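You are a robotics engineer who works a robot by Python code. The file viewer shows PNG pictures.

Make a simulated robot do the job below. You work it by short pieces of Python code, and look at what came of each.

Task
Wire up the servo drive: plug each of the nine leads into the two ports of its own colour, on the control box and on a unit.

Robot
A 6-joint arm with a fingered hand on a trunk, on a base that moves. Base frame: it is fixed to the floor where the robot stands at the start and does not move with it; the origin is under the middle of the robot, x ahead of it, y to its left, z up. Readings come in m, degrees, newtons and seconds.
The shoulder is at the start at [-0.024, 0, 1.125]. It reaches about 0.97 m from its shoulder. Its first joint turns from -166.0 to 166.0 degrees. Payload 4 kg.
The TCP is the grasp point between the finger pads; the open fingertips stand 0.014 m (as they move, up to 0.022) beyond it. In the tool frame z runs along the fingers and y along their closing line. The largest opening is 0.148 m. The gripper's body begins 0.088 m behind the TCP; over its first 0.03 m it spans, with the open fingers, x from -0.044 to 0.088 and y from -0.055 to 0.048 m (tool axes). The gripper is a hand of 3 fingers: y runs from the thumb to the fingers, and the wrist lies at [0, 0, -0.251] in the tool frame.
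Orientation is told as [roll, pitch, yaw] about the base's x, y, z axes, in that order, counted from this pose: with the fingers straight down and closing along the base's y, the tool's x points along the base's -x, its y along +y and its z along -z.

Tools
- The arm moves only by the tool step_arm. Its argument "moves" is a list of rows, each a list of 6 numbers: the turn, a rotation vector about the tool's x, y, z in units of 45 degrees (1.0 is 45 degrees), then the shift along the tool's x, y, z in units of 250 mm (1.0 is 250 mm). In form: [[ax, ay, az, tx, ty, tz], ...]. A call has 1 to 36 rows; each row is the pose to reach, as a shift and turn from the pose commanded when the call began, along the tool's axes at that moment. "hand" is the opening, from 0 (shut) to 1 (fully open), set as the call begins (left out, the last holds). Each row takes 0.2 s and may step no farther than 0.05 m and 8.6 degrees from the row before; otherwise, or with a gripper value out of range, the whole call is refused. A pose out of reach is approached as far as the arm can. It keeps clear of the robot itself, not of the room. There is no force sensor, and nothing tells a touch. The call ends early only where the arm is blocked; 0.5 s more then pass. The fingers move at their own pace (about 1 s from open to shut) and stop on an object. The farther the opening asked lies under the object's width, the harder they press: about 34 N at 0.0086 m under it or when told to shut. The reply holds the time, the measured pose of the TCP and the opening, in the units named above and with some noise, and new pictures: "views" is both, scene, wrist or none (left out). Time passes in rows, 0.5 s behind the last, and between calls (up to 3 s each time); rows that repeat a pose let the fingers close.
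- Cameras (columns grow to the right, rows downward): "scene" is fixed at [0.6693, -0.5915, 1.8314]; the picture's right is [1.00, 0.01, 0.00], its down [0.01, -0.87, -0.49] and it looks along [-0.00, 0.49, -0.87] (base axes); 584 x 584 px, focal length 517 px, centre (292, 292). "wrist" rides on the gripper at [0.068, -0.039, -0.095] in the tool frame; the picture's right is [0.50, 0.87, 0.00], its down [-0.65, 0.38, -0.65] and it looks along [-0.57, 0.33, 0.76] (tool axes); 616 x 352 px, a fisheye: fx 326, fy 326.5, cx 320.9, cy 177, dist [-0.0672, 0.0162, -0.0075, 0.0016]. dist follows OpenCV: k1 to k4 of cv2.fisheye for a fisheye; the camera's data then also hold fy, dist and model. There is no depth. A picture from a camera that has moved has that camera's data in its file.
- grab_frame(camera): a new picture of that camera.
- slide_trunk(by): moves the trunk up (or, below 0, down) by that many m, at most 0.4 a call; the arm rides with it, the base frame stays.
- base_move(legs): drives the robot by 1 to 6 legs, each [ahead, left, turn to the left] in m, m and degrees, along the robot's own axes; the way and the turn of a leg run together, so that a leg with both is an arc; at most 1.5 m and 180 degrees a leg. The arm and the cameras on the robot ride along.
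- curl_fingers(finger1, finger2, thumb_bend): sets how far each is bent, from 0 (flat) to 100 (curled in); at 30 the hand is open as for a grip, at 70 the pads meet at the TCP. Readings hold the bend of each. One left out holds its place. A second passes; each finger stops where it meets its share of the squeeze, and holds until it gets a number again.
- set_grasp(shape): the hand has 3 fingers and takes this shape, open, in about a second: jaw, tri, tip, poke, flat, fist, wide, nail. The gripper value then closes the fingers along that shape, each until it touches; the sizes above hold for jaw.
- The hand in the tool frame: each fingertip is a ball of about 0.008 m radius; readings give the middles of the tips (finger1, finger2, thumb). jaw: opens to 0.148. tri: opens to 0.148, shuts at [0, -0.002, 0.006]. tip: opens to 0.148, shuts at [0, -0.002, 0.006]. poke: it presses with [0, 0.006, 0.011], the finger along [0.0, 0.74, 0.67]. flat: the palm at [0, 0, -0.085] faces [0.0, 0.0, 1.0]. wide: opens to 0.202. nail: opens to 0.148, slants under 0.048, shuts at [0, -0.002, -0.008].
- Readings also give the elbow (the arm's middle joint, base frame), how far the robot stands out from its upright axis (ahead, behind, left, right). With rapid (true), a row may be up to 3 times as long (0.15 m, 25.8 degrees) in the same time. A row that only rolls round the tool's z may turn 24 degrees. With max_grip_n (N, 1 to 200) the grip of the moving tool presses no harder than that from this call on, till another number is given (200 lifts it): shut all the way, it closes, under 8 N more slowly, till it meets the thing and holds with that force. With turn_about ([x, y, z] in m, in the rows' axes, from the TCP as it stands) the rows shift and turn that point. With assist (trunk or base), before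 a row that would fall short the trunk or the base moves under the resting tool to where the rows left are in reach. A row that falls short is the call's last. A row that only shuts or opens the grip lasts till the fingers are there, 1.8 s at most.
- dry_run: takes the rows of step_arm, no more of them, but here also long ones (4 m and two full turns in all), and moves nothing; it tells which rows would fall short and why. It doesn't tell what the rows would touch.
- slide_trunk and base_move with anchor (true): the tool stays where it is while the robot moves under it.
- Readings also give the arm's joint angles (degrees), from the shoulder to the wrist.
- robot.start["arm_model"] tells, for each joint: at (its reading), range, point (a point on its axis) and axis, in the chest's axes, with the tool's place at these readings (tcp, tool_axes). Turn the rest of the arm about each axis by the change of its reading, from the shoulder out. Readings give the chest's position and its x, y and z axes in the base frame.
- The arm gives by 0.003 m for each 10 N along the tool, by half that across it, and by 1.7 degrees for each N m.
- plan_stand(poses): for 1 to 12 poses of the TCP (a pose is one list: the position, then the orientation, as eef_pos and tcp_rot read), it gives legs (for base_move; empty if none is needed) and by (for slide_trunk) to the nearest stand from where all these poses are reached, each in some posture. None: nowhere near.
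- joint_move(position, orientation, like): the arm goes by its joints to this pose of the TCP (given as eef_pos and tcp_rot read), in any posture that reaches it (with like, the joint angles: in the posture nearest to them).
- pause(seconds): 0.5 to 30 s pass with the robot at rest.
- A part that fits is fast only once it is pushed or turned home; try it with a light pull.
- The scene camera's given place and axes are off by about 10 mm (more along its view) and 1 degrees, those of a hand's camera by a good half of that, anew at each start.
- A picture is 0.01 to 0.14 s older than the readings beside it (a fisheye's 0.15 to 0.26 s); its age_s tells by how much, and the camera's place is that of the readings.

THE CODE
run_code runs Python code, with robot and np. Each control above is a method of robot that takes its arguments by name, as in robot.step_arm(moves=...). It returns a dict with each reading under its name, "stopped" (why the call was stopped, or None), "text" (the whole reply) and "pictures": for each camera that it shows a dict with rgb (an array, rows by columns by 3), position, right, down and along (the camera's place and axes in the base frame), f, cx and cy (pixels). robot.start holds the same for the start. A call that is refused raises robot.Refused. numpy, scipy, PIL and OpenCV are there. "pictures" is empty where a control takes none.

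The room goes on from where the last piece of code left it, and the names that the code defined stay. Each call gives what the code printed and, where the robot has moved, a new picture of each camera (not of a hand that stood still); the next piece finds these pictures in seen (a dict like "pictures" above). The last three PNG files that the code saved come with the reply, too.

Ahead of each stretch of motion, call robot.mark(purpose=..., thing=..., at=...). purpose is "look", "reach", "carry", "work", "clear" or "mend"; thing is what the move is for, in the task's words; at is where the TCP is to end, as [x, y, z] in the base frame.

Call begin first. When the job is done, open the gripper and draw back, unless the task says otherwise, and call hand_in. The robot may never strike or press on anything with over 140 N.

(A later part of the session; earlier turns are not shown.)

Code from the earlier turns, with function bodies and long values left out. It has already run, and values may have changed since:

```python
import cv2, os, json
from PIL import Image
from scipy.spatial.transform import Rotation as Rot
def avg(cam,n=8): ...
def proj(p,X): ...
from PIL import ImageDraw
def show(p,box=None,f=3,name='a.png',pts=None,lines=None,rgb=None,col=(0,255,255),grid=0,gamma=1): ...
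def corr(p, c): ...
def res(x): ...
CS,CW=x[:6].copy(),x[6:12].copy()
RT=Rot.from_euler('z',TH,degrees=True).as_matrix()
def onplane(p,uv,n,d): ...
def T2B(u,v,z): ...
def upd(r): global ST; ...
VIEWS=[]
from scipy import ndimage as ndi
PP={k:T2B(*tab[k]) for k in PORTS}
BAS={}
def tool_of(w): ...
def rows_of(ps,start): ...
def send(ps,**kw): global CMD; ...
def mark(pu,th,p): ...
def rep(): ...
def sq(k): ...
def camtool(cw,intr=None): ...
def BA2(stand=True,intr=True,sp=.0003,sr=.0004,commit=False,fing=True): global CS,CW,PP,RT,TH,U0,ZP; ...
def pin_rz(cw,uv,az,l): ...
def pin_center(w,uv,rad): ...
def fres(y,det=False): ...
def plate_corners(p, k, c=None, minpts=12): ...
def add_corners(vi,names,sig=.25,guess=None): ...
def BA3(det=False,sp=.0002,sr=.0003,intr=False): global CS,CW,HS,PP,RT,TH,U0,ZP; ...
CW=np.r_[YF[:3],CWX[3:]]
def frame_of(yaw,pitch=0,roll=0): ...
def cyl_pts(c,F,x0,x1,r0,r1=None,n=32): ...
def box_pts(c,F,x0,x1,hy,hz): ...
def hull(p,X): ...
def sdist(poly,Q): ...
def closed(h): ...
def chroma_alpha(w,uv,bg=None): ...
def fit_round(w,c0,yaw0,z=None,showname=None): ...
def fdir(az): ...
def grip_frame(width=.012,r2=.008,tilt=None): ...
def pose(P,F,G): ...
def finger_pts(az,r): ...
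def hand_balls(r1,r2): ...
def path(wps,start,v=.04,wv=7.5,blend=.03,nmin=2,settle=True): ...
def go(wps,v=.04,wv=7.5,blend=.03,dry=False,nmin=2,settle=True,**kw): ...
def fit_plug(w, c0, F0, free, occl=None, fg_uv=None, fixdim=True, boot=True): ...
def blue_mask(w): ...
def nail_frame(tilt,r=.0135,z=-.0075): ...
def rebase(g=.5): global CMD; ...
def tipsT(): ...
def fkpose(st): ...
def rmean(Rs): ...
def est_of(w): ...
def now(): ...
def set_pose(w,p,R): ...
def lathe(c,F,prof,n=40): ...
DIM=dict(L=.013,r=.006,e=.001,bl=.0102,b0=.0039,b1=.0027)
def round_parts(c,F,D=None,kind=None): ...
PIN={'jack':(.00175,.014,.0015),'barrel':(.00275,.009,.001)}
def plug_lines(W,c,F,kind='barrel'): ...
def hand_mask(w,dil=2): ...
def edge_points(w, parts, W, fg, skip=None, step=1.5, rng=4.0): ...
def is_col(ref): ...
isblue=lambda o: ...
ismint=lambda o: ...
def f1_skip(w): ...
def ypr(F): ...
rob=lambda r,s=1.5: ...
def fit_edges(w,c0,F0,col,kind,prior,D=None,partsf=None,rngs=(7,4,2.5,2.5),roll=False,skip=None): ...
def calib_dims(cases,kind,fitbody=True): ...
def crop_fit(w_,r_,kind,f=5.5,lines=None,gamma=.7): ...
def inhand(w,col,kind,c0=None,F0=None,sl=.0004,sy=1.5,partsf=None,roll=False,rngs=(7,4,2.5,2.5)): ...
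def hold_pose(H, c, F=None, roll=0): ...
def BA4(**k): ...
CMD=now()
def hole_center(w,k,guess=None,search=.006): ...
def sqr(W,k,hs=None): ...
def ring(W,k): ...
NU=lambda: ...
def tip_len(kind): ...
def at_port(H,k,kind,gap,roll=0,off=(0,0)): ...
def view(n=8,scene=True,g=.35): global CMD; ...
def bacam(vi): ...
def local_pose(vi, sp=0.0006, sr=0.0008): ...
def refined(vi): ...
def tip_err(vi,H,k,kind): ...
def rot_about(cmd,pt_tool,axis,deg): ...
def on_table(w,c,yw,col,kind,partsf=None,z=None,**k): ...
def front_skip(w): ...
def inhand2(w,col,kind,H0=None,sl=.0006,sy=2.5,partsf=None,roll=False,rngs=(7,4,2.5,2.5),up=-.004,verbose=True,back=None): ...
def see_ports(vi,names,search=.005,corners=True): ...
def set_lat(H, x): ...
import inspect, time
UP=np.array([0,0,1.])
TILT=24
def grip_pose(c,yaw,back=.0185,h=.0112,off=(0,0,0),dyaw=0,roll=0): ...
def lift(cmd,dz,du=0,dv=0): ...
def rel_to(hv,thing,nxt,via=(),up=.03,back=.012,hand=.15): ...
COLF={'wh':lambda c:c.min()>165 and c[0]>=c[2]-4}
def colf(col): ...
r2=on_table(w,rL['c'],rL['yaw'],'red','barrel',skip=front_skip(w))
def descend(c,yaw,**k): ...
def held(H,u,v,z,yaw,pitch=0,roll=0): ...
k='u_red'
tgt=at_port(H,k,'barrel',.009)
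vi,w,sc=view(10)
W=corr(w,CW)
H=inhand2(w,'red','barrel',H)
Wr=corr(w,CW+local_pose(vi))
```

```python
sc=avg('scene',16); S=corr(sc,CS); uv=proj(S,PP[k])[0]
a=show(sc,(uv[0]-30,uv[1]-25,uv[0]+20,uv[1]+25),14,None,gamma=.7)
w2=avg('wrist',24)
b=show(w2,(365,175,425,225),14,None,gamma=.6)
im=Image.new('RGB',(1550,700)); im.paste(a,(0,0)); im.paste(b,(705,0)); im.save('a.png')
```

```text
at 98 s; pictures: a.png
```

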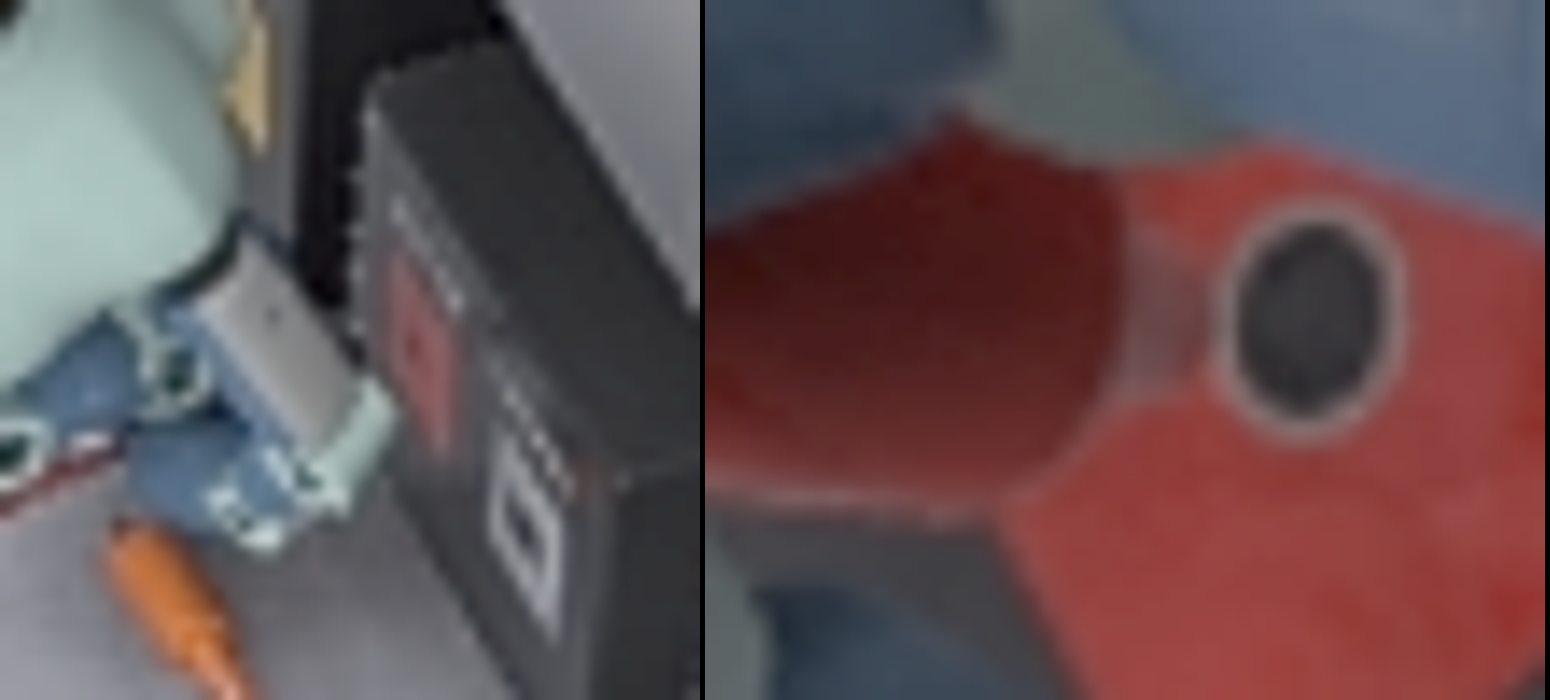

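```python
def edge_points(w,parts,W,fg,skip=None,step=1.5,rng=4.):
    # sub-pixel edge points along the union outline: steepest colour change across the model's edge
    im=w['f32'].astype(np.float32); H=[hull(W,X) for X in parts]; out=[]
    for j,h in enumerate(H):
        hc=closed(h); s_=np.r_[0,np.cumsum(np.linalg.norm(np.diff(hc,axis=0),axis=1))]; t=np.arange(0,s_[-1],step)
        f=lambda t:np.c_[np.interp(t%s_[-1],s_,hc[:,0]),np.interp(t%s_[-1],s_,hc[:,1])]
        q=f(t); tg=f(t+1)-f(t-1); n=np.c_[tg[:,1],-tg[:,0]]; n/=np.linalg.norm(n,axis=1)[:,None]
        keep=np.ones(len(q),bool)
        for i,h2 in enumerate(H):
            if i!=j: keep&=sdist(h2,q)>(1.5 if (j==0 and i==2) else 2.5)
        for a,b in zip(q[keep],n[keep]):
            if not(6<a[0]<610 and 6<a[1]<346): continue
            r_=rng if j<2 else min(rng,2.5); d=np.arange(-r_-1,r_+1.01,.25); pts=a+d[:,None]*b
            pr=cv2.remap(im,(pts[:,0:1]-.5).astype(np.float32),(pts[:,1:2]-.5).astype(np.float32),cv2.INTER_CUBIC)[:,0]
            g=np.linalg.norm(np.gradient(ndi.gaussian_filter1d(pr,1.5,axis=0),axis=0),axis=1)*np.exp(-(d/(1.6*r_))**2); i=4+g[4:-4].argmax()
            lo,hi=max(i-8,0),min(i+8,len(d)-1); inn,o=pr[lo],pr[hi]
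            if np.linalg.norm(inn-o)<14: continue
            if j<2 and not fg(inn): continue
            if j<2 and fg(o) and np.linalg.norm(inn-o)<22: continue
            e=a+b*(d[lo]+.25*(np.clip((pr[lo:hi+1]-o)@(inn-o)/((inn-o)@(inn-o)),0,1).sum()-.5))
            if skip is not None and (skip(e,o) or (j==2 and skip(e,inn))): continue
            out.append((j,e[0],e[1]))
    return np.array(out)
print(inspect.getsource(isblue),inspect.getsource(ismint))
w['f32']=w2['f32']; w['rgb']=w2['rgb']
def crop_in(w,H,extra=(),box=(345,170,435,230),f=12,gamma=.6,name='a.png',lines=None):
    im=show(w,box,f,None,lines=(lines or plug_lines(H['W'],H['c'],H['F'],H['kind']))+list(extra),gamma=gamma); d=ImageDraw.Draw(im)
    for e in H['E']: x_,y_=(e[1]-box[0])*f,(e[2]-box[1])*f; d.ellipse([x_-1.5,y_-1.5,x_+1.5,y_+1.5],fill=(255,255,0))
    if name: im.save(name)
    return im
for sy in(2.5,6):
    H2=inhand2(w,'red','barrel',H,sy=sy,rngs=(3,2.5,2.5,2.5))
crop_in(w,H2,[ring(Wr,k)])
print(w['f32'][195:200,392:402].round().astype(int).tolist())
```

```text
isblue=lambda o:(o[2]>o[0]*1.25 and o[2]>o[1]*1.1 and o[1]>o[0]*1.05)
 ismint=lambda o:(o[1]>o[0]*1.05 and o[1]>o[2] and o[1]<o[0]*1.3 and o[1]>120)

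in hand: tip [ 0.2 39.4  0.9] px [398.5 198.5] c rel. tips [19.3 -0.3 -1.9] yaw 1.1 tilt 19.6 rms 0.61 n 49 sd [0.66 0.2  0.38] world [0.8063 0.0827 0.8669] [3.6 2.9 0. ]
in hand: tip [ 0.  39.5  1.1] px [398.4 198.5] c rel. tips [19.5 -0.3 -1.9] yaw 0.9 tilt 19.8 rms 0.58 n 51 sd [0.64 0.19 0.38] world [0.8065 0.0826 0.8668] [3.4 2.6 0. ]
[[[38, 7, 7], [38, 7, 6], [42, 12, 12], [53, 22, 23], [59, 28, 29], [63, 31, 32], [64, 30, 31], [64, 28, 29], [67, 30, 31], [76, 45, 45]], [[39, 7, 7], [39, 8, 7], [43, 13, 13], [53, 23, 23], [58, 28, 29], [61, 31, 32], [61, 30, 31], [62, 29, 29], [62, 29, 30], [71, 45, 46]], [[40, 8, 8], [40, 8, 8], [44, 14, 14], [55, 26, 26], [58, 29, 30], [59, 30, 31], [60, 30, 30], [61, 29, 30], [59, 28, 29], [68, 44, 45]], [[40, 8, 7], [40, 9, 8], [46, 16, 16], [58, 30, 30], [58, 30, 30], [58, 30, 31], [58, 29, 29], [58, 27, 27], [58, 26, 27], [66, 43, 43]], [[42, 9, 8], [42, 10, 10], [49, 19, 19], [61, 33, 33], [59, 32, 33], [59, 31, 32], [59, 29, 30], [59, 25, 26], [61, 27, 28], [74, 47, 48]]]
at 98 s; pictures: a.png
```

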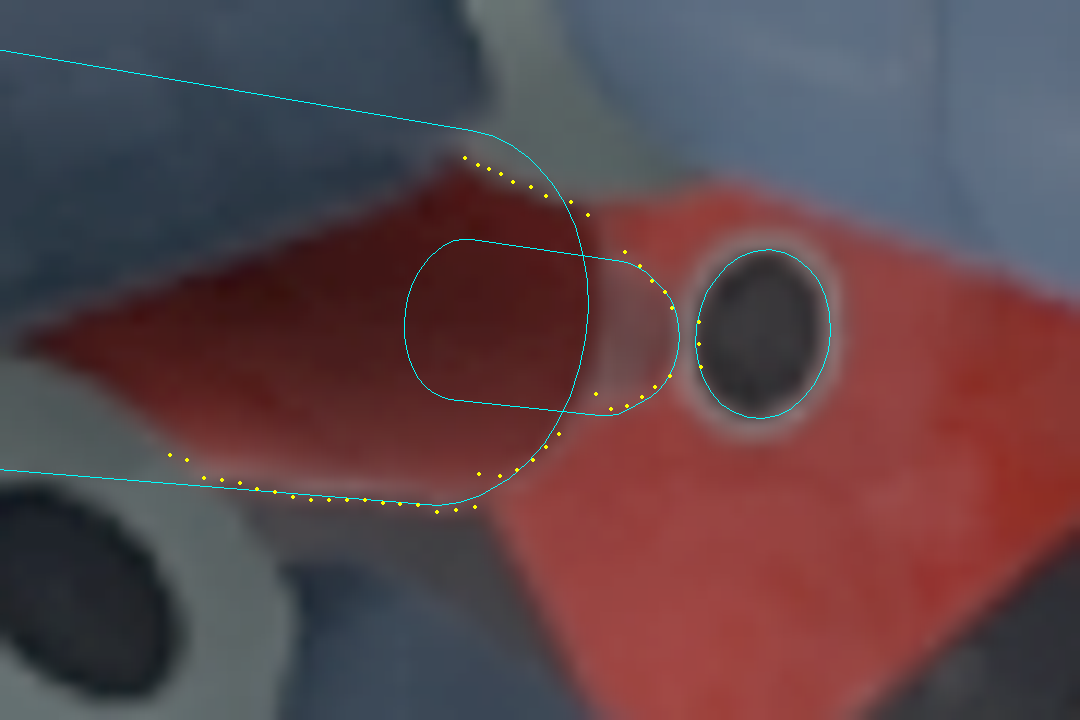

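```python
ismint=lambda o:(o[1]>o[0]*1.04 and o[1]>o[2]*.97 and o[1]<o[0]*1.45 and o[1]>28)
src=inspect.getsource(edge_points).replace("if i!=j: keep&=sdist(h2,q)>(1.5 if (j==0 and i==2) else 2.5)","if i!=j and not(j==0 and i==2 and behind): keep&=sdist(h2,q)>2.5").replace("out=[]\n","out=[]; behind=len(parts)>2 and (parts[2].mean(0)-parts[0].mean(0))@(parts[2].mean(0)-W['position'])>0.0004\n",1)
exec(src); SRC={'edge_points':src}
def front_skip(w): return lambda e,o:ismint(o) or isblue(o)
for sy in(2.5,6):
    H2=inhand2(w,'red','barrel',H,sy=sy,rngs=(3,2.5,2.,2.))
crop_in(w,H2,[ring(Wr,k)])
Hg=inhand2(VIEWS[-2][0],'red','barrel',H,sy=6,rngs=(3,2.5,2.,2.)); crop_in(VIEWS[-2][0],Hg,name='b.png')
```

```text
in hand: tip [ 0.7 39.7  0.1] px [400.2 199.3] c rel. tips [19.2 -0.1 -2.5] yaw 1.6 tilt 17.5 rms 0.48 n 53 sd [0.71 0.17 0.35] world [0.8063 0.0831 0.867 ] [4.  4.9 0. ]
in hand: tip [ 0.9 39.6 -0.1] px [400.3 199.2] c rel. tips [19.1 -0.1 -2.5] yaw 1.9 tilt 17.5 rms 0.46 n 51 sd [0.67 0.17 0.34] world [0.8061 0.0831 0.867 ] [4.4 5.  0. ]
in hand: tip [-1.5 41.2  4.6] px [397.8 196.3] c rel. tips [21.9 -0.1 -2.7] yaw -1.5 tilt 22.6 rms 0.14 n 46 sd [0.4  1.09 0.47] world [0.695  0.2314 0.8336] [76.4  1.2 -0. ]
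at 98 s; pictures: a.png, b.png
```

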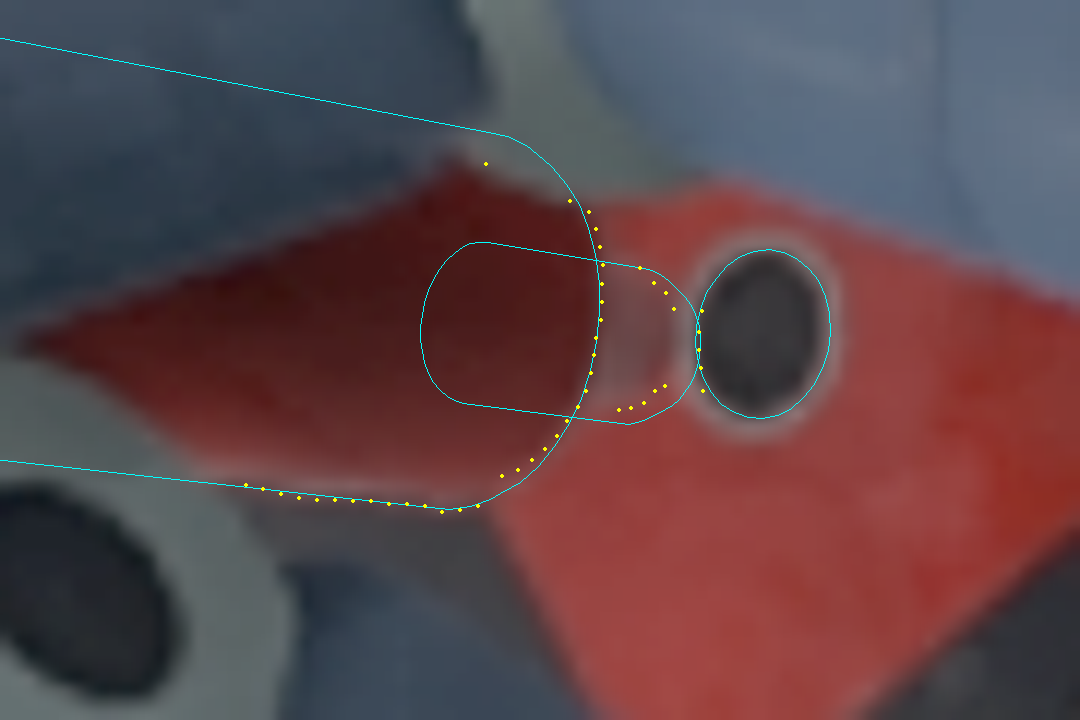

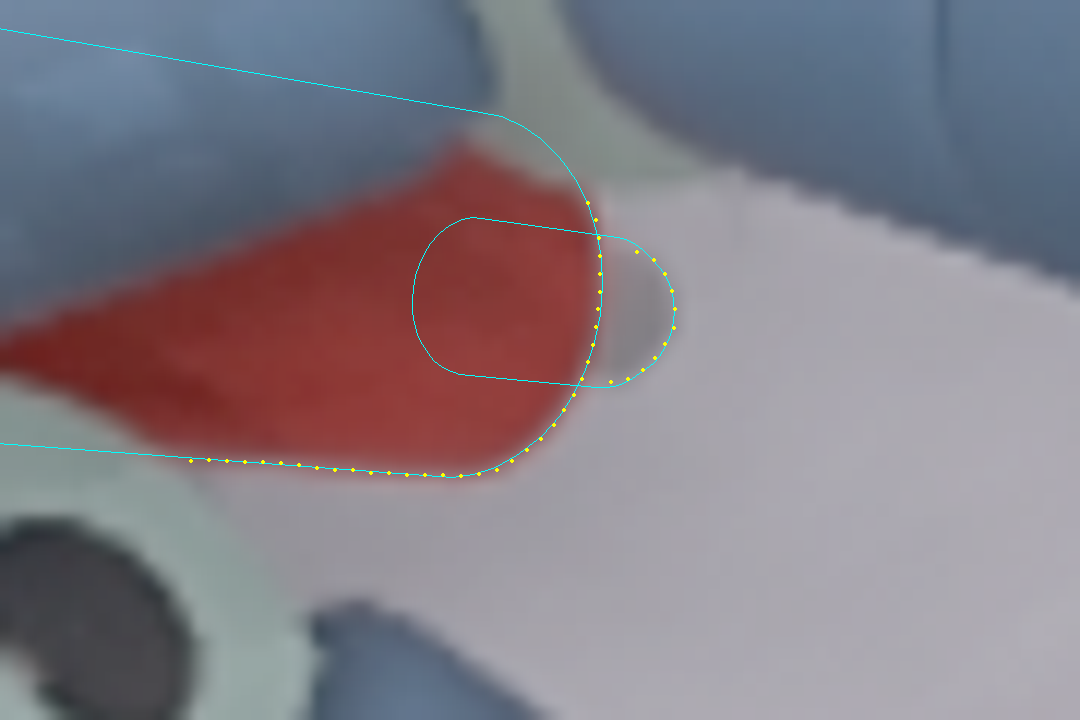

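```python
BACK={'barrel':.0203,'jack':.0203}
def partsof(kind): return (lambda c,F:usb_parts(c,F)) if kind=='usb' else (lambda c,F:round_parts(c,F,None,kind))
def lines_of(W,c,F,kind): return [closed(hull(W,X)) for X in partsof(kind)(c,F)]
def fin(r_,p,R,kind,mid,tag):
    r_['ct']=R.T@(r_['c']-p); Ft=R.T@r_['F']
    if kind!='usb': d=Ft[:,0]; l=np.array([1.,0,0])-d*d[0]; l/=np.linalg.norm(l); Ft=np.array([d,l,np.cross(d,l)]).T
    r_['Ft']=Ft; r_['kind']=kind; d=Ft[:,0]; r_['tip']=r_['ct']+d*tip_len(kind); r_['mid']=mid
    print(tag,'tip',(r_['tip']*1000).round(1),'px',proj(camtool(CW),r_['tip'])[0].round(1),'c rel. tips',((r_['ct']-mid)@Ft*1000).round(1),'yaw %.1f tilt %.1f roll %.1f'%(np.degrees(np.arcsin(d[0])),np.degrees(np.arctan2(d[2],d[1])),np.degrees(np.arcsin(Ft[:,2]@[1,0,0]))),'rms %.2f n %d'%(r_['rms'],r_['n']),'world',(r_['c']@RT).round(4),ypr(r_['F']).round(1)); return r_
def grasp_fit(w,col,kind,H0=None,sb=.0007,sy=1.5,rngs=(6,4,2.5,2,2),yaw0=0):
    p,R=tool_of(w); mid=np.array(w['st']['fingertips'][:2]).mean(0); bk=BACK[kind]
    if H0 is None: F0=nail_frame(TILT-1.5)[1]; c0=mid+F0@[bk,0,-.0025]
    else: F0,c0=H0['Ft'],H0['ct']
    def prior(c,F):
        Ft=R.T@F; q=(mid-R.T@(c-p))@Ft
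        return [q[1]/.0004,(q[2]-.0025)/.0015,(Ft[0,0]-np.radians(yaw0))/np.radians(sy),(q[0]+bk)/sb]+([Ft[0,2]/.05] if kind=='usb' else [])
    r_=fit_edges(w,p+R@c0,R@F0,colf(col),kind,prior,partsf=partsof(kind),roll=kind=='usb',rngs=rngs,skip=front_skip(w))
    r_=fin(r_,p,R,kind,mid,'grasp'); r_['piv']=r_['ct']-r_['Ft'][:,0]*bk; return r_
def port_fit(w,col,H0,sp=.00015,rngs=(5,3,2,2),Hs=None,sr=.04,skip=None):
    kind=H0['kind']; p,R=tool_of(w); mid=np.array(w['st']['fingertips'][:2]).mean(0); bk=BACK[kind]; Hs=Hs or H0
    def prior(c,F):
        Ft=R.T@F; return np.r_[(R.T@(c-p)-Ft[:,0]*bk-H0['piv'])/sp,(Ft[:,0]-H0['Ft'][:,0])/.15,[(Ft[0,2]-H0['Ft'][0,2])/sr] if kind=='usb' else []]
    r_=fit_edges(w,p+R@Hs['ct'],R@Hs['Ft'],colf(col),kind,prior,partsf=partsof(kind),roll=kind=='usb',rngs=rngs,skip=skip or front_skip(w))
    r_=fin(r_,p,R,kind,mid,'port'); r_['piv']=H0['piv']; return r_
Hg=grasp_fit(VIEWS[-2][0],'red','barrel'); H=port_fit(w,'red',Hg,rngs=(4,2,1.5,1.5))
crop_in(w,H,[ring(Wr,k)])
print('tip err',(tip_err(vi,H,k,'barrel')*1000).round(2)); print(((CMD[0]+CMD[1]@H['tip']-PP[k])@RT*1000).round(2))
```

```text
grasp tip [-0.8 40.5  3.7] px [398.  196.1] c rel. tips [20.8  0.1 -2.3] yaw -0.9 tilt 22.4 roll 0.0 rms 0.27 n 50 world [0.6943 0.2305 0.834 ] [77.   1.4 -0. ]
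port tip [-1.4 40.9  2.7] px [398.1 199. ] c rel. tips [21.4  0.3 -2. ] yaw -1.8 tilt 21.1 roll -0.0 rms 0.47 n 46 world [0.8083 0.0824 0.8663] [0.7 1.4 0. ]
tip err [-9.74  0.34  1.92]
[-11.14   0.99   2.21]
at 98 s; pictures: a.png
```

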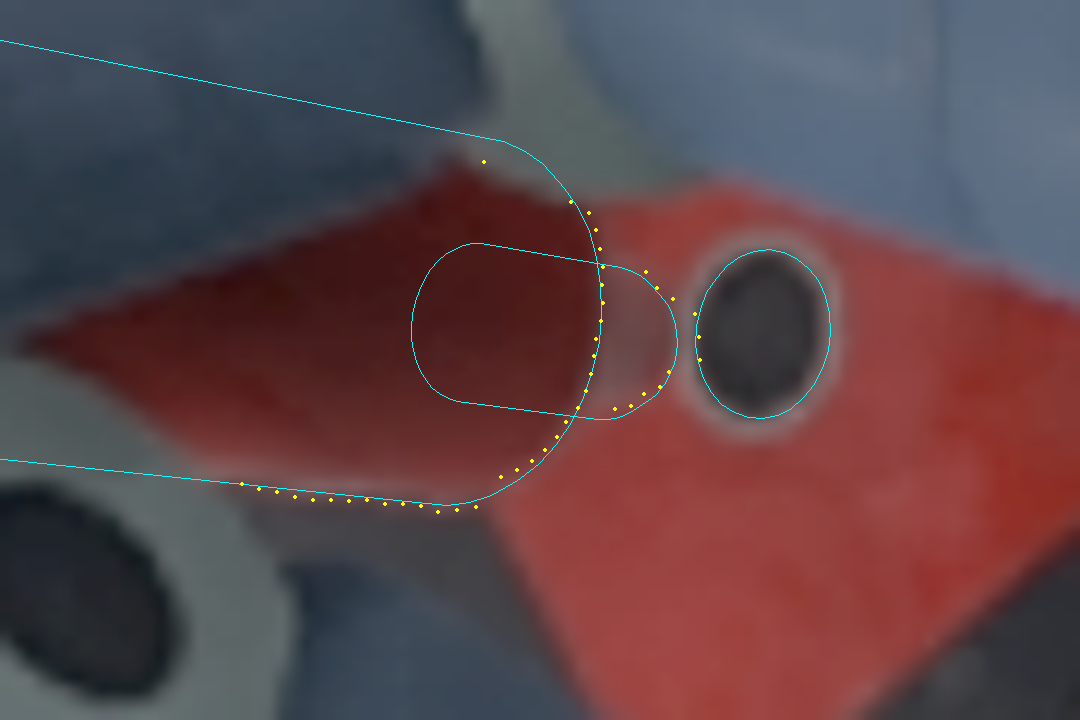

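```python
BA4()
EU,EV=RT[:,0],RT[:,1]
def aim(w,H,k,uv=None,du=0):
    W=corr(w,CW); p,R=tool_of(w)
    if uv is None: uv,s_,Xc=hole_center(w,k,search=.004)
    else: s_=1
    Xh=onplane(W,np.array([uv]),RT[:,0],U0+du)[0]; tip=p+R@H['tip']; ray_=(Xh-W['position']); ray_/=np.linalg.norm(ray_)
    print('hole px',np.round(uv,1),'score %.2f'%s_,'map off',((Xh-PP[k])@RT*1000).round(1),'tip-hole',((tip-Xh)@RT*1000).round(2),'ray',(ray_@RT).round(2))
    return dict(D=Xh-tip,ray=ray_,H=H,k=k,F=R@H['Ft'],cmd=CMD,uv=uv)
def at_aim(A_,s=0,ax=0,turn=1.,off=(0,0)):
    # command that puts the tip s along the sight line and ax along the port's axis from the hole's mouth, the plug squared up
    H=A_['H']; p,R=A_['cmd']; F=A_['F']
    if H['kind']=='usb': rv=Rot.from_matrix(RT@F.T).as_rotvec()
    else: rv=np.cross(F[:,0],RT[:,0])
    Rr=Rot.from_rotvec(turn*rv).as_matrix(); tip=p+R@H['tip']; R2=Rr@R
    return tip+A_['D']+s*A_['ray']+ax*RT[:,0]+off[0]*RT[:,1]+off[1]*UP-R2@H['tip'],R2
A1=aim(w,H,k)
go([at_aim(A1,-.004)],v=.005,nmin=3)
vi,w,sc=view(16,False,None); H=port_fit(w,'red',Hg,rngs=(2.5,2,1.5),Hs=H); A1=aim(w,H,k)
crop_in(w,H,[ring(corr(w,CW),k)]); rep()
```

```text
cost 107.4 n 489 CW [ 0.0011  0.0021  0.0029 -0.0003  0.0039 -0.0041] sd [0.0002 0.0007 0.0007 0.0007 0.0011 0.0011]
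  TH 22.07 U0 0.8401 ZP 0.8643 ZA 0.8265 [0.0018 0.0006 0.0009 0.0009] stand [-0.0013 -0.005   0.0055  0.0061 -0.0051  0.0116] intr [0. 0. 0.] HS 0.01453 pitch 0.03486
hole px [408.2 197.8] score 0.88 map off [-0.  -0.1  0.2] tip-hole [-9.83  0.27  2.36] ray [ 0.81 -0.41 -0.42]
port tip [-1.2 40.8  2.9] px [398.2 199.1] c rel. tips [21.4  0.3 -2. ] yaw -1.5 tilt 21.3 roll 0.0 rms 0.38 n 32 world [0.8154 0.0861 0.8668] [ 0.2 -0.1 -0. ]
hole px [400.5 199.9] score 0.46 map off [0.  1.2 2.1] tip-hole [-2.58  0.66  0.4 ] ray [ 0.78 -0.45 -0.44]
tcp(T) [0.7985 0.0862 0.8548] err mm [0.7 0.2 0.7] deg [-0.08 -0.14 -0.13] q [-18.4, 25.0, 0.0, 93.3, -18.0, 31.5, 29.7] bend [77.0, 77.0, 100.0] tips [[0.0081, 0.0014, -0.015], [-0.0088, 0.0005, -0.0146], [-0.0002, 0.0282, -0.0376]]
at 99 s; pictures: scene, wrist, a.png
```

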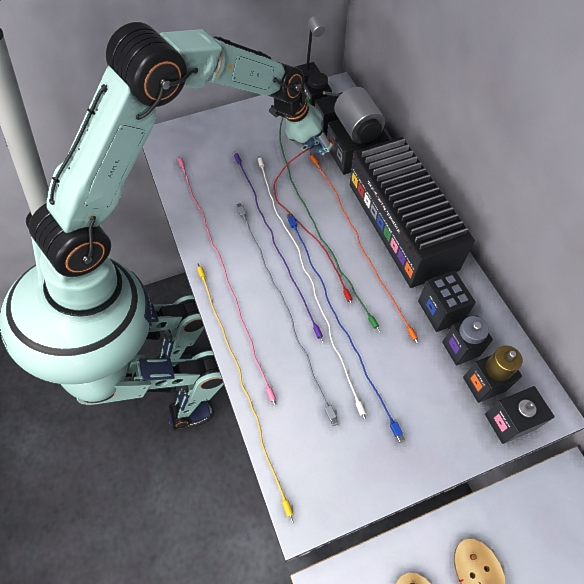

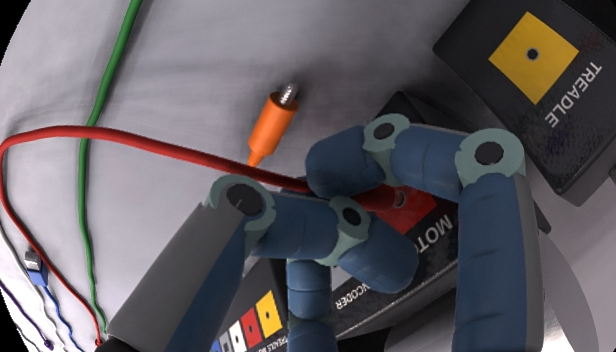

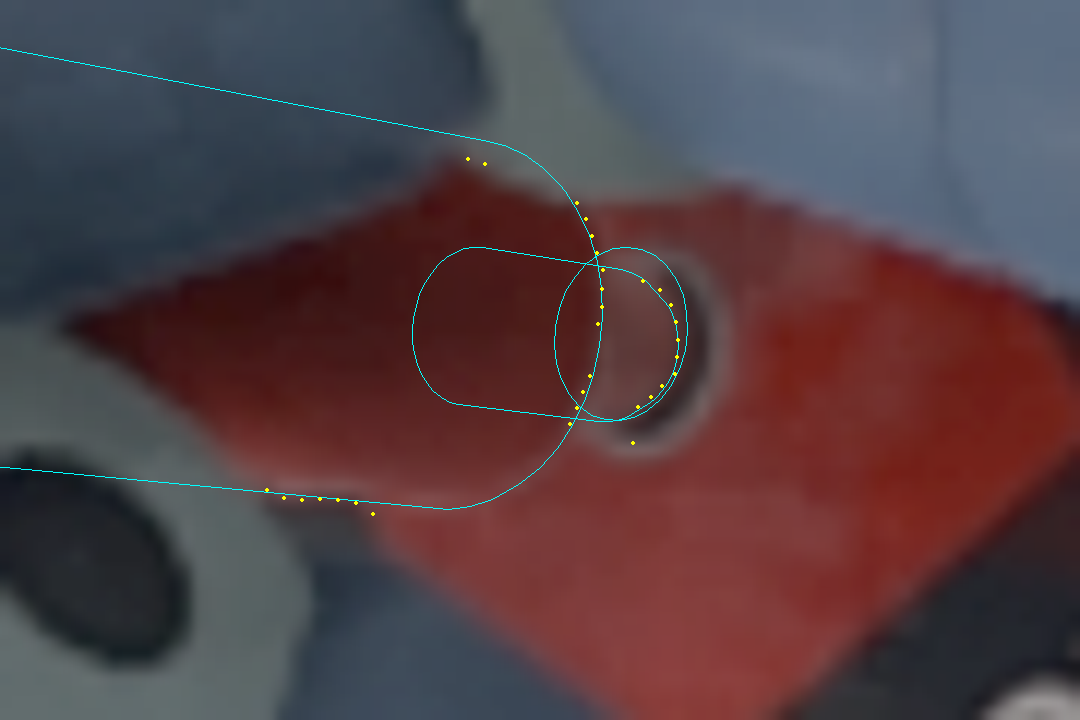

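```python
ZT=BAS['ZA']-.00625
def free_mask(w,H):
    im=w['f32']; r,g,b=im[...,0],im[...,1],im[...,2]
    m=((b>r*1.25)&(b>g*1.1)&(g>r*1.05)&(g>22)&(b<g*1.6))|((g>r*1.04)&(g>b*.97)&(g<r*1.45)&(g>45)&(b>r))
    m=ndi.binary_closing(ndi.binary_opening(m,iterations=2),iterations=3); m=ndi.binary_fill_holes(m).astype(np.uint8)
    for h in lines_of(H['W'],H['c'],H['F'],H['kind']): cv2.fillPoly(m,[np.round(h-.5).astype(np.int32)],1)
    return ~ndi.binary_dilation(m>0,iterations=2)
def track(w0,H0,uv0,w1,H1,half=.024,rng=.003):
    # the hole's pixel in w1, from the plate's and label's shift since w0
    W0_,W1_=corr(w0,CW),corr(w1,CW); X0=onplane(W0_,np.array([uv0]),RT[:,0],U0)[0]; g=np.arange(-half,half,.0003); a,b=np.meshgrid(g,g)
    def rect(w,W,H,c):
        uv=proj(W,c+a.reshape(-1,1)*RT[:,1]+b.reshape(-1,1)*UP).reshape(*a.shape,2).astype(np.float32)-.5
        L=np.log(cv2.GaussianBlur(w['f32'].astype(np.float32),(0,0),.6)+12); im=cv2.remap(L,uv[...,0],uv[...,1],cv2.INTER_LINEAR)
        key='_m'; 
        if key not in w: w[key]=free_mask(w,H).astype(np.float32)
        m=cv2.remap(w[key],uv[...,0],uv[...,1],cv2.INTER_LINEAR)>.99
        return np.concatenate(np.gradient(im,axis=(0,1)),2),ndi.binary_erosion(m)
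    G0,m0=rect(w0,W0_,H0,X0); wt=(1+5*np.exp(-(a*a+b*b)/.008**2))[...,None]
    def sco(d):
        G1,m1=rect(w1,W1_,H1,X0+d[0]*RT[:,1]+d[1]*UP); m=(m0&m1)[...,None]*wt
        return (G0*G1*m).sum()/np.sqrt((G0*G0*m).sum()*(G1*G1*m).sum()+1e-12)
    gs=np.arange(-rng,rng+1e-6,.0006); best=max(((sco((x,y)),x,y) for x in gs for y in gs))
    from scipy.optimize import minimize
    o=minimize(lambda d:-sco(d/1000),np.array(best[1:])*1000,method='Nelder-Mead',options=dict(xatol=.02,fatol=1e-4,initial_simplex=np.array(best[1:])*1000+np.array([[0,0],[.3,0],[0,.3]])))
    uv=proj(W1_,X0+o.x[0]/1000*RT[:,1]+o.x[1]/1000*UP)[0]; print('track %.2f'%-o.fun,o.x.round(2),uv.round(2)); return uv
wp=VIEWS[vi-1][0]; Hp=port_fit(wp,'red',Hg,rngs=(2.5,2,1.5),Hs=H)
uv=track(wp,Hp,np.array([408.2,197.8]),w,H)
A1=aim(w,H,k,uv)
```

```text
port tip [-1.1 40.7  3.1] px [398.1 198.7] c rel. tips [21.4  0.3 -2. ] yaw -1.4 tilt 21.5 roll -0.0 rms 0.41 n 45 world [0.8081 0.0843 0.8662] [1.3 0.9 0. ]
track 0.93 [0.6  0.95] [398.49 199.17]
hole px [398.5 199.2] score 1.00 map off [0.  0.5 1.1] tip-hole [-2.58  1.38  1.36] ray [ 0.78 -0.45 -0.44]
at 99 s; pictures: none, as the robot has not moved
```

```python
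mark('work','red lead, press the plug into the unit port',at_aim(A1,0,.0092)[0])
w0,H0_,uv0=w,H,uv
send([at_aim(A1,-.0015),at_aim(A1,0),at_aim(A1,.0013),at_aim(A1,.0013,.001),at_aim(A1,.0006,.0026),at_aim(A1,.0003,.0038),at_aim(A1,.0003,.004)])
vi,w,sc=view(16,False,None); rep(); H=port_fit(w,'red',Hg,rngs=(3,2,1.5),Hs=H,sp=.0005); uv=track(w0,H0_,uv0,w,H)
print('DIP pin',pin_center(w0,(384,130),10),pin_center(w,(384,130),10))
A2=aim(w,H,k,uv); crop_in(w,H)
```

```text
tcp(T) [0.8043 0.0847 0.853 ] err mm [-0.3  0.1  0.5] deg [-0.04 -0.11  0.  ] q [-18.1, 25.8, 0.0, 92.2, -17.5, 31.7, 29.0] bend [77.0, 77.0, 100.0] tips [[0.0081, 0.0014, -0.015], [-0.0089, 0.0009, -0.0153], [-0.0002, 0.0282, -0.0376]]
port tip [-2.1 40.8  3.5] px [396.7 199.6] c rel. tips [21.6  0.7 -2.6] yaw -3.2 tilt 21.8 roll 0.0 rms 0.51 n 27 world [0.8215 0.0843 0.8648] [-1.6 -0.5  0. ]
track 0.85 [-0.21 -1.02] [392.72 197.26]
DIP pin [383.84893841 131.26251163] [382.52180952 131.14038961]
hole px [392.7 197.3] score 1.00 map off [0.  0.3 0.1] tip-hole [ 3.49 -0.88  0.17] ray [ 0.76 -0.46 -0.46]
at 101 s; pictures: scene, wrist, a.png
```

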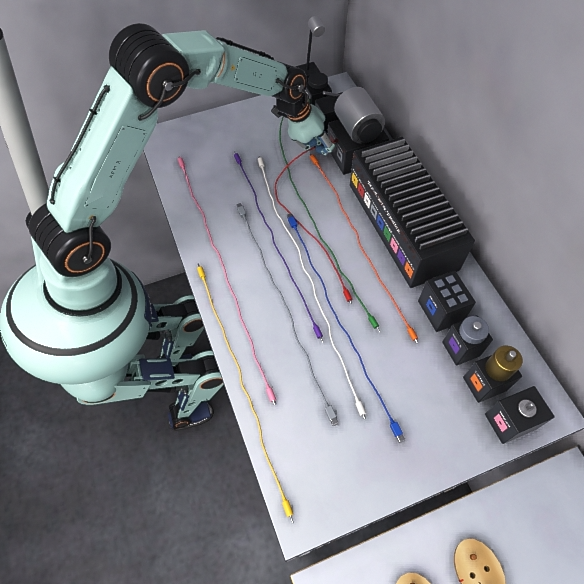

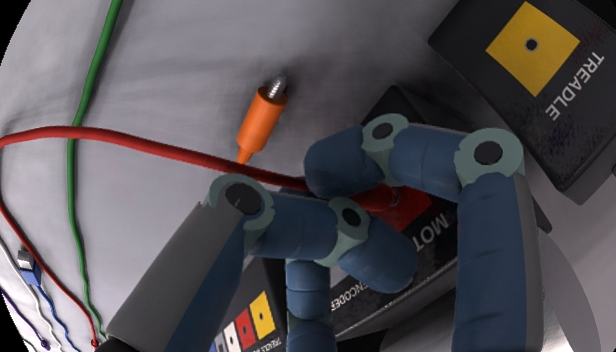

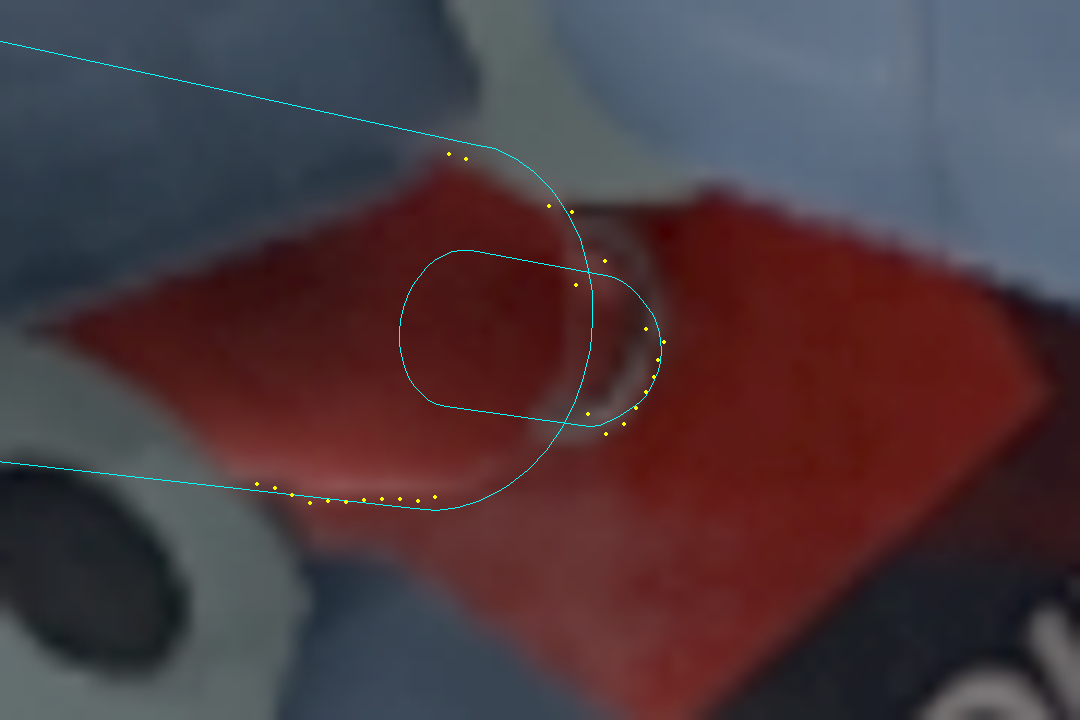

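```python
go([at_aim(A1,0,.0092+.0035)],v=.003,nmin=4)
vi,w,sc=view(16,True,None); rep(); 
def flush_view(w,k,kind,uv,name='a.png',H=None):
    W=corr(w,CW); Xh=onplane(W,np.array([uv]),RT[:,0],U0)[0]; L=USB['L'] if kind=='usb' else DIM['L']
    show(w,(335,160,445,240),10,name,lines=lines_of(W,Xh-RT[:,0]*L,frame_of(0),kind)[:1],gamma=.55)
    p,R=tool_of(w); print('flush centre rel. tips',(((Xh-RT[:,0]*L)-(p+R@np.array(w['st']['fingertips'][:2]).mean(0)))@RT*1000).round(1))
uv=track(w0,H0_,uv0,w,H); print('DIP pin',pin_center(w,(378,130),10)); flush_view(w,k,'barrel',uv)
S=corr(sc,CS); q=proj(S,PP[k])[0]; show(sc,(q[0]-30,q[1]-25,q[0]+20,q[1]+25),14,'b.png',gamma=.7)
```

```text
tcp(T) [0.8104 0.0849 0.8523] err mm [-2.6  0.1 -0.4] deg [-0.1  -0.09  0.02] q [-17.9, 26.8, 0.0, 90.5, -17.0, 32.4, 28.4] bend [78.0, 78.0, 100.0] tips [[0.0067, -0.0018, -0.0164], [-0.0085, -0.0025, -0.0153], [-0.0002, 0.0282, -0.0376]]
track 0.90 [ 0.17 -0.84] [384.45 197.35]
DIP pin [375.99096246 129.86320008]
flush centre rel. tips [24.4  1.2 -1.7]
at 102 s; pictures: scene, wrist, a.png, b.png
```

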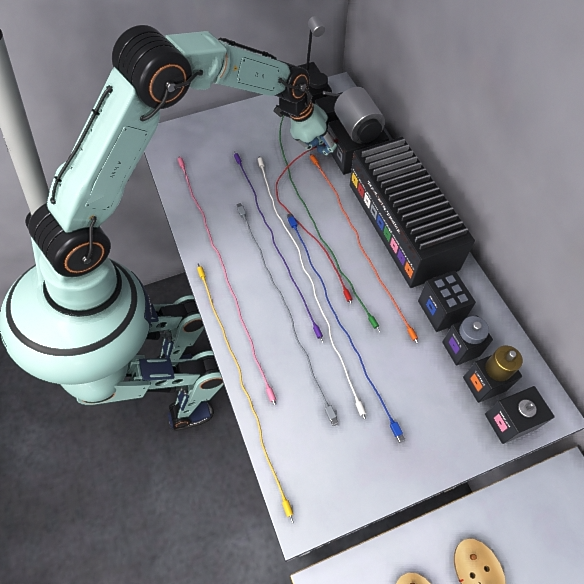

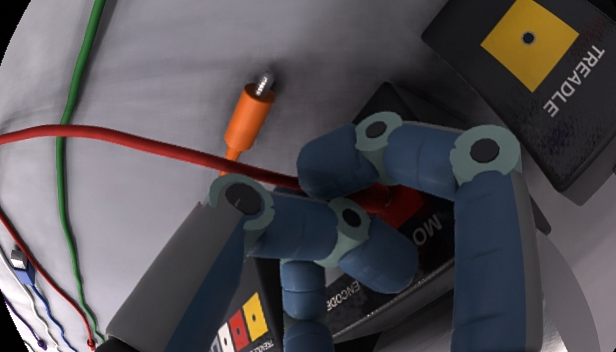

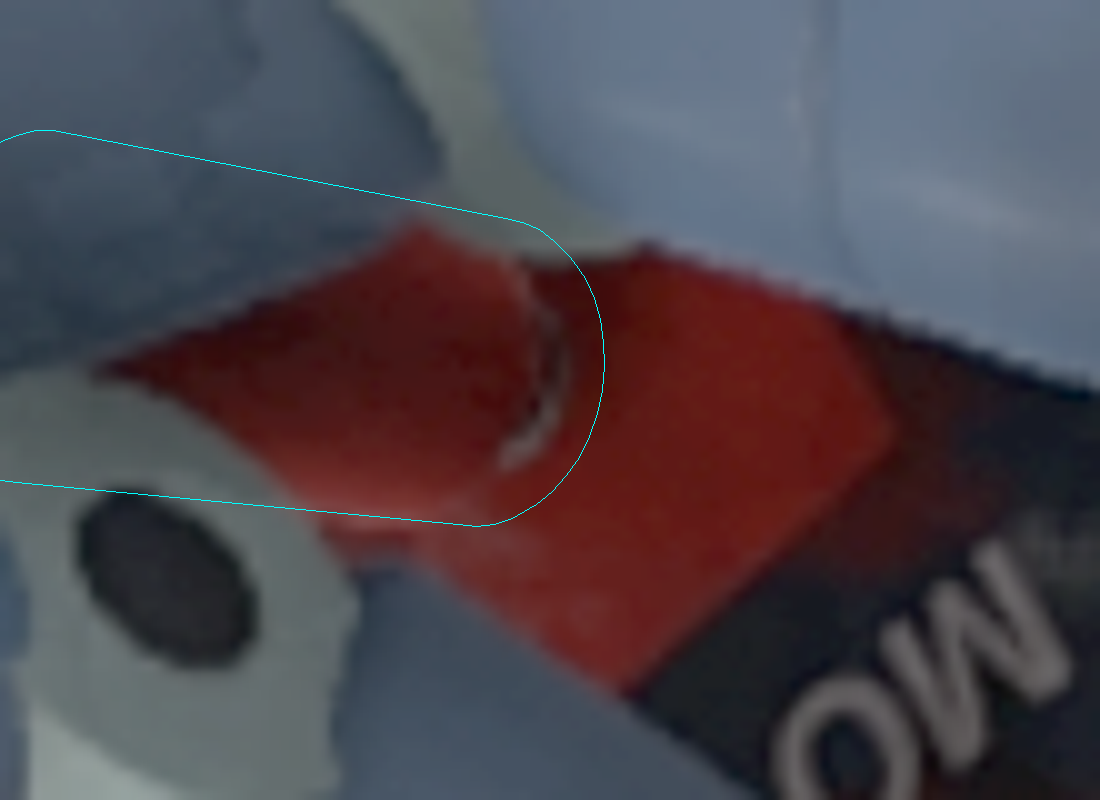

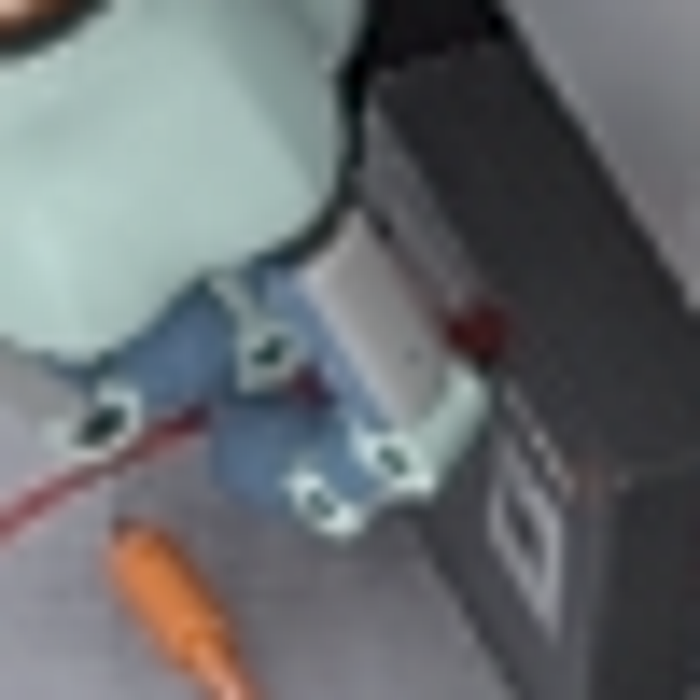

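```python
go([at_aim(A1,0,.0092+.0085,off=(.0008,.0003))],v=.002,nmin=4)
vi,w,sc=view(16,True,None); rep(); 
uv=track(w0,H0_,uv0,w,H); print('DIP pin',pin_center(w,(375,130),10)); flush_view(w,k,'barrel',uv)
```

```text
tcp(T) [0.8153 0.0856 0.8528] err mm [-2.7 -0.  -0.1] deg [-0.06 -0.09  0.04] q [-17.8, 27.3, 0.0, 89.4, -16.6, 33.0, 27.8] bend [78.0, 78.0, 100.0] tips [[0.0067, -0.0018, -0.0164], [-0.0084, -0.0036, -0.0165], [-0.0002, 0.0282, -0.0376]]
track 0.85 [ 0.49 -1.3 ] [374.83 194.88]
DIP pin [374.046992   129.05667441]
flush centre rel. tips [20.3  0.8 -3. ]
at 104 s; pictures: scene, wrist, a.png
```

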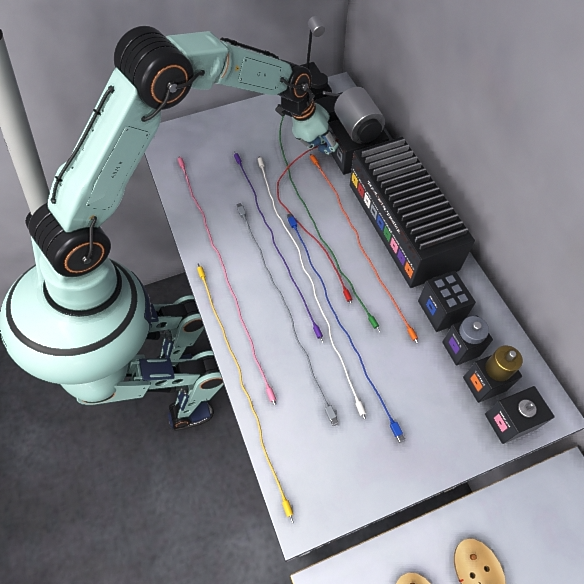

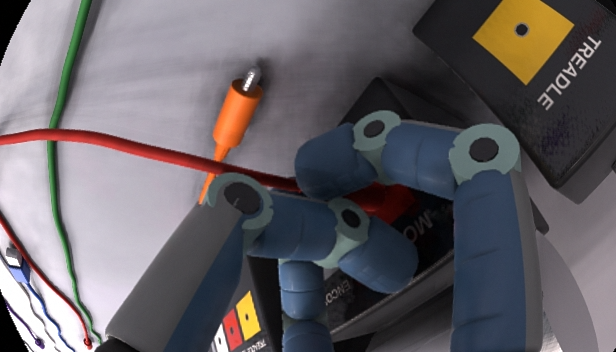

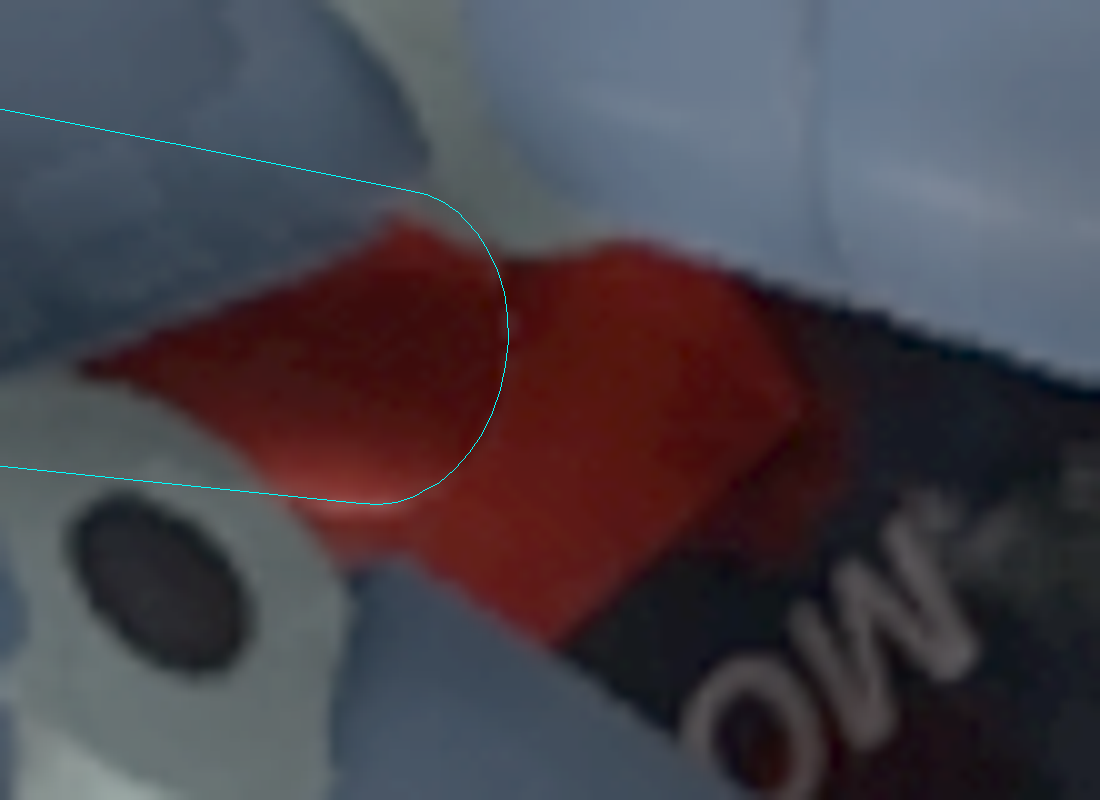

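```python
go([at_aim(A1,0,.0092+.0105,off=(.001,0))],v=.002,nmin=3)
vi,w,sc=view(16,False,None); rep(); 
uv=track(w0,H0_,uv0,w,H); print('DIP pin',pin_center(w,(372,130),10)); flush_view(w,k,'barrel',uv)
show(w,(335,160,445,240),10,'b.png',rgb=np.clip(w['f32']*2.2,0,255).astype(np.uint8),gamma=.8)
```

```text
tcp(T) [0.816  0.0857 0.8525] err mm [-4.  -0.1 -0.1] deg [-0.17 -0.1   0.01] q [-17.8, 27.5, 0.0, 89.1, -16.7, 33.1, 27.8] bend [78.0, 78.0, 100.0] tips [[0.0078, -0.0033, -0.0166], [-0.0084, -0.0036, -0.0165], [-0.0002, 0.0282, -0.0376]]
track 0.84 [-0.04 -1.46] [372.75 195.9 ]
DIP pin [373.74772713 128.92685485]
flush centre rel. tips [20.3 -0.4 -2.7]
at 105 s; pictures: scene, wrist, a.png, b.png
```

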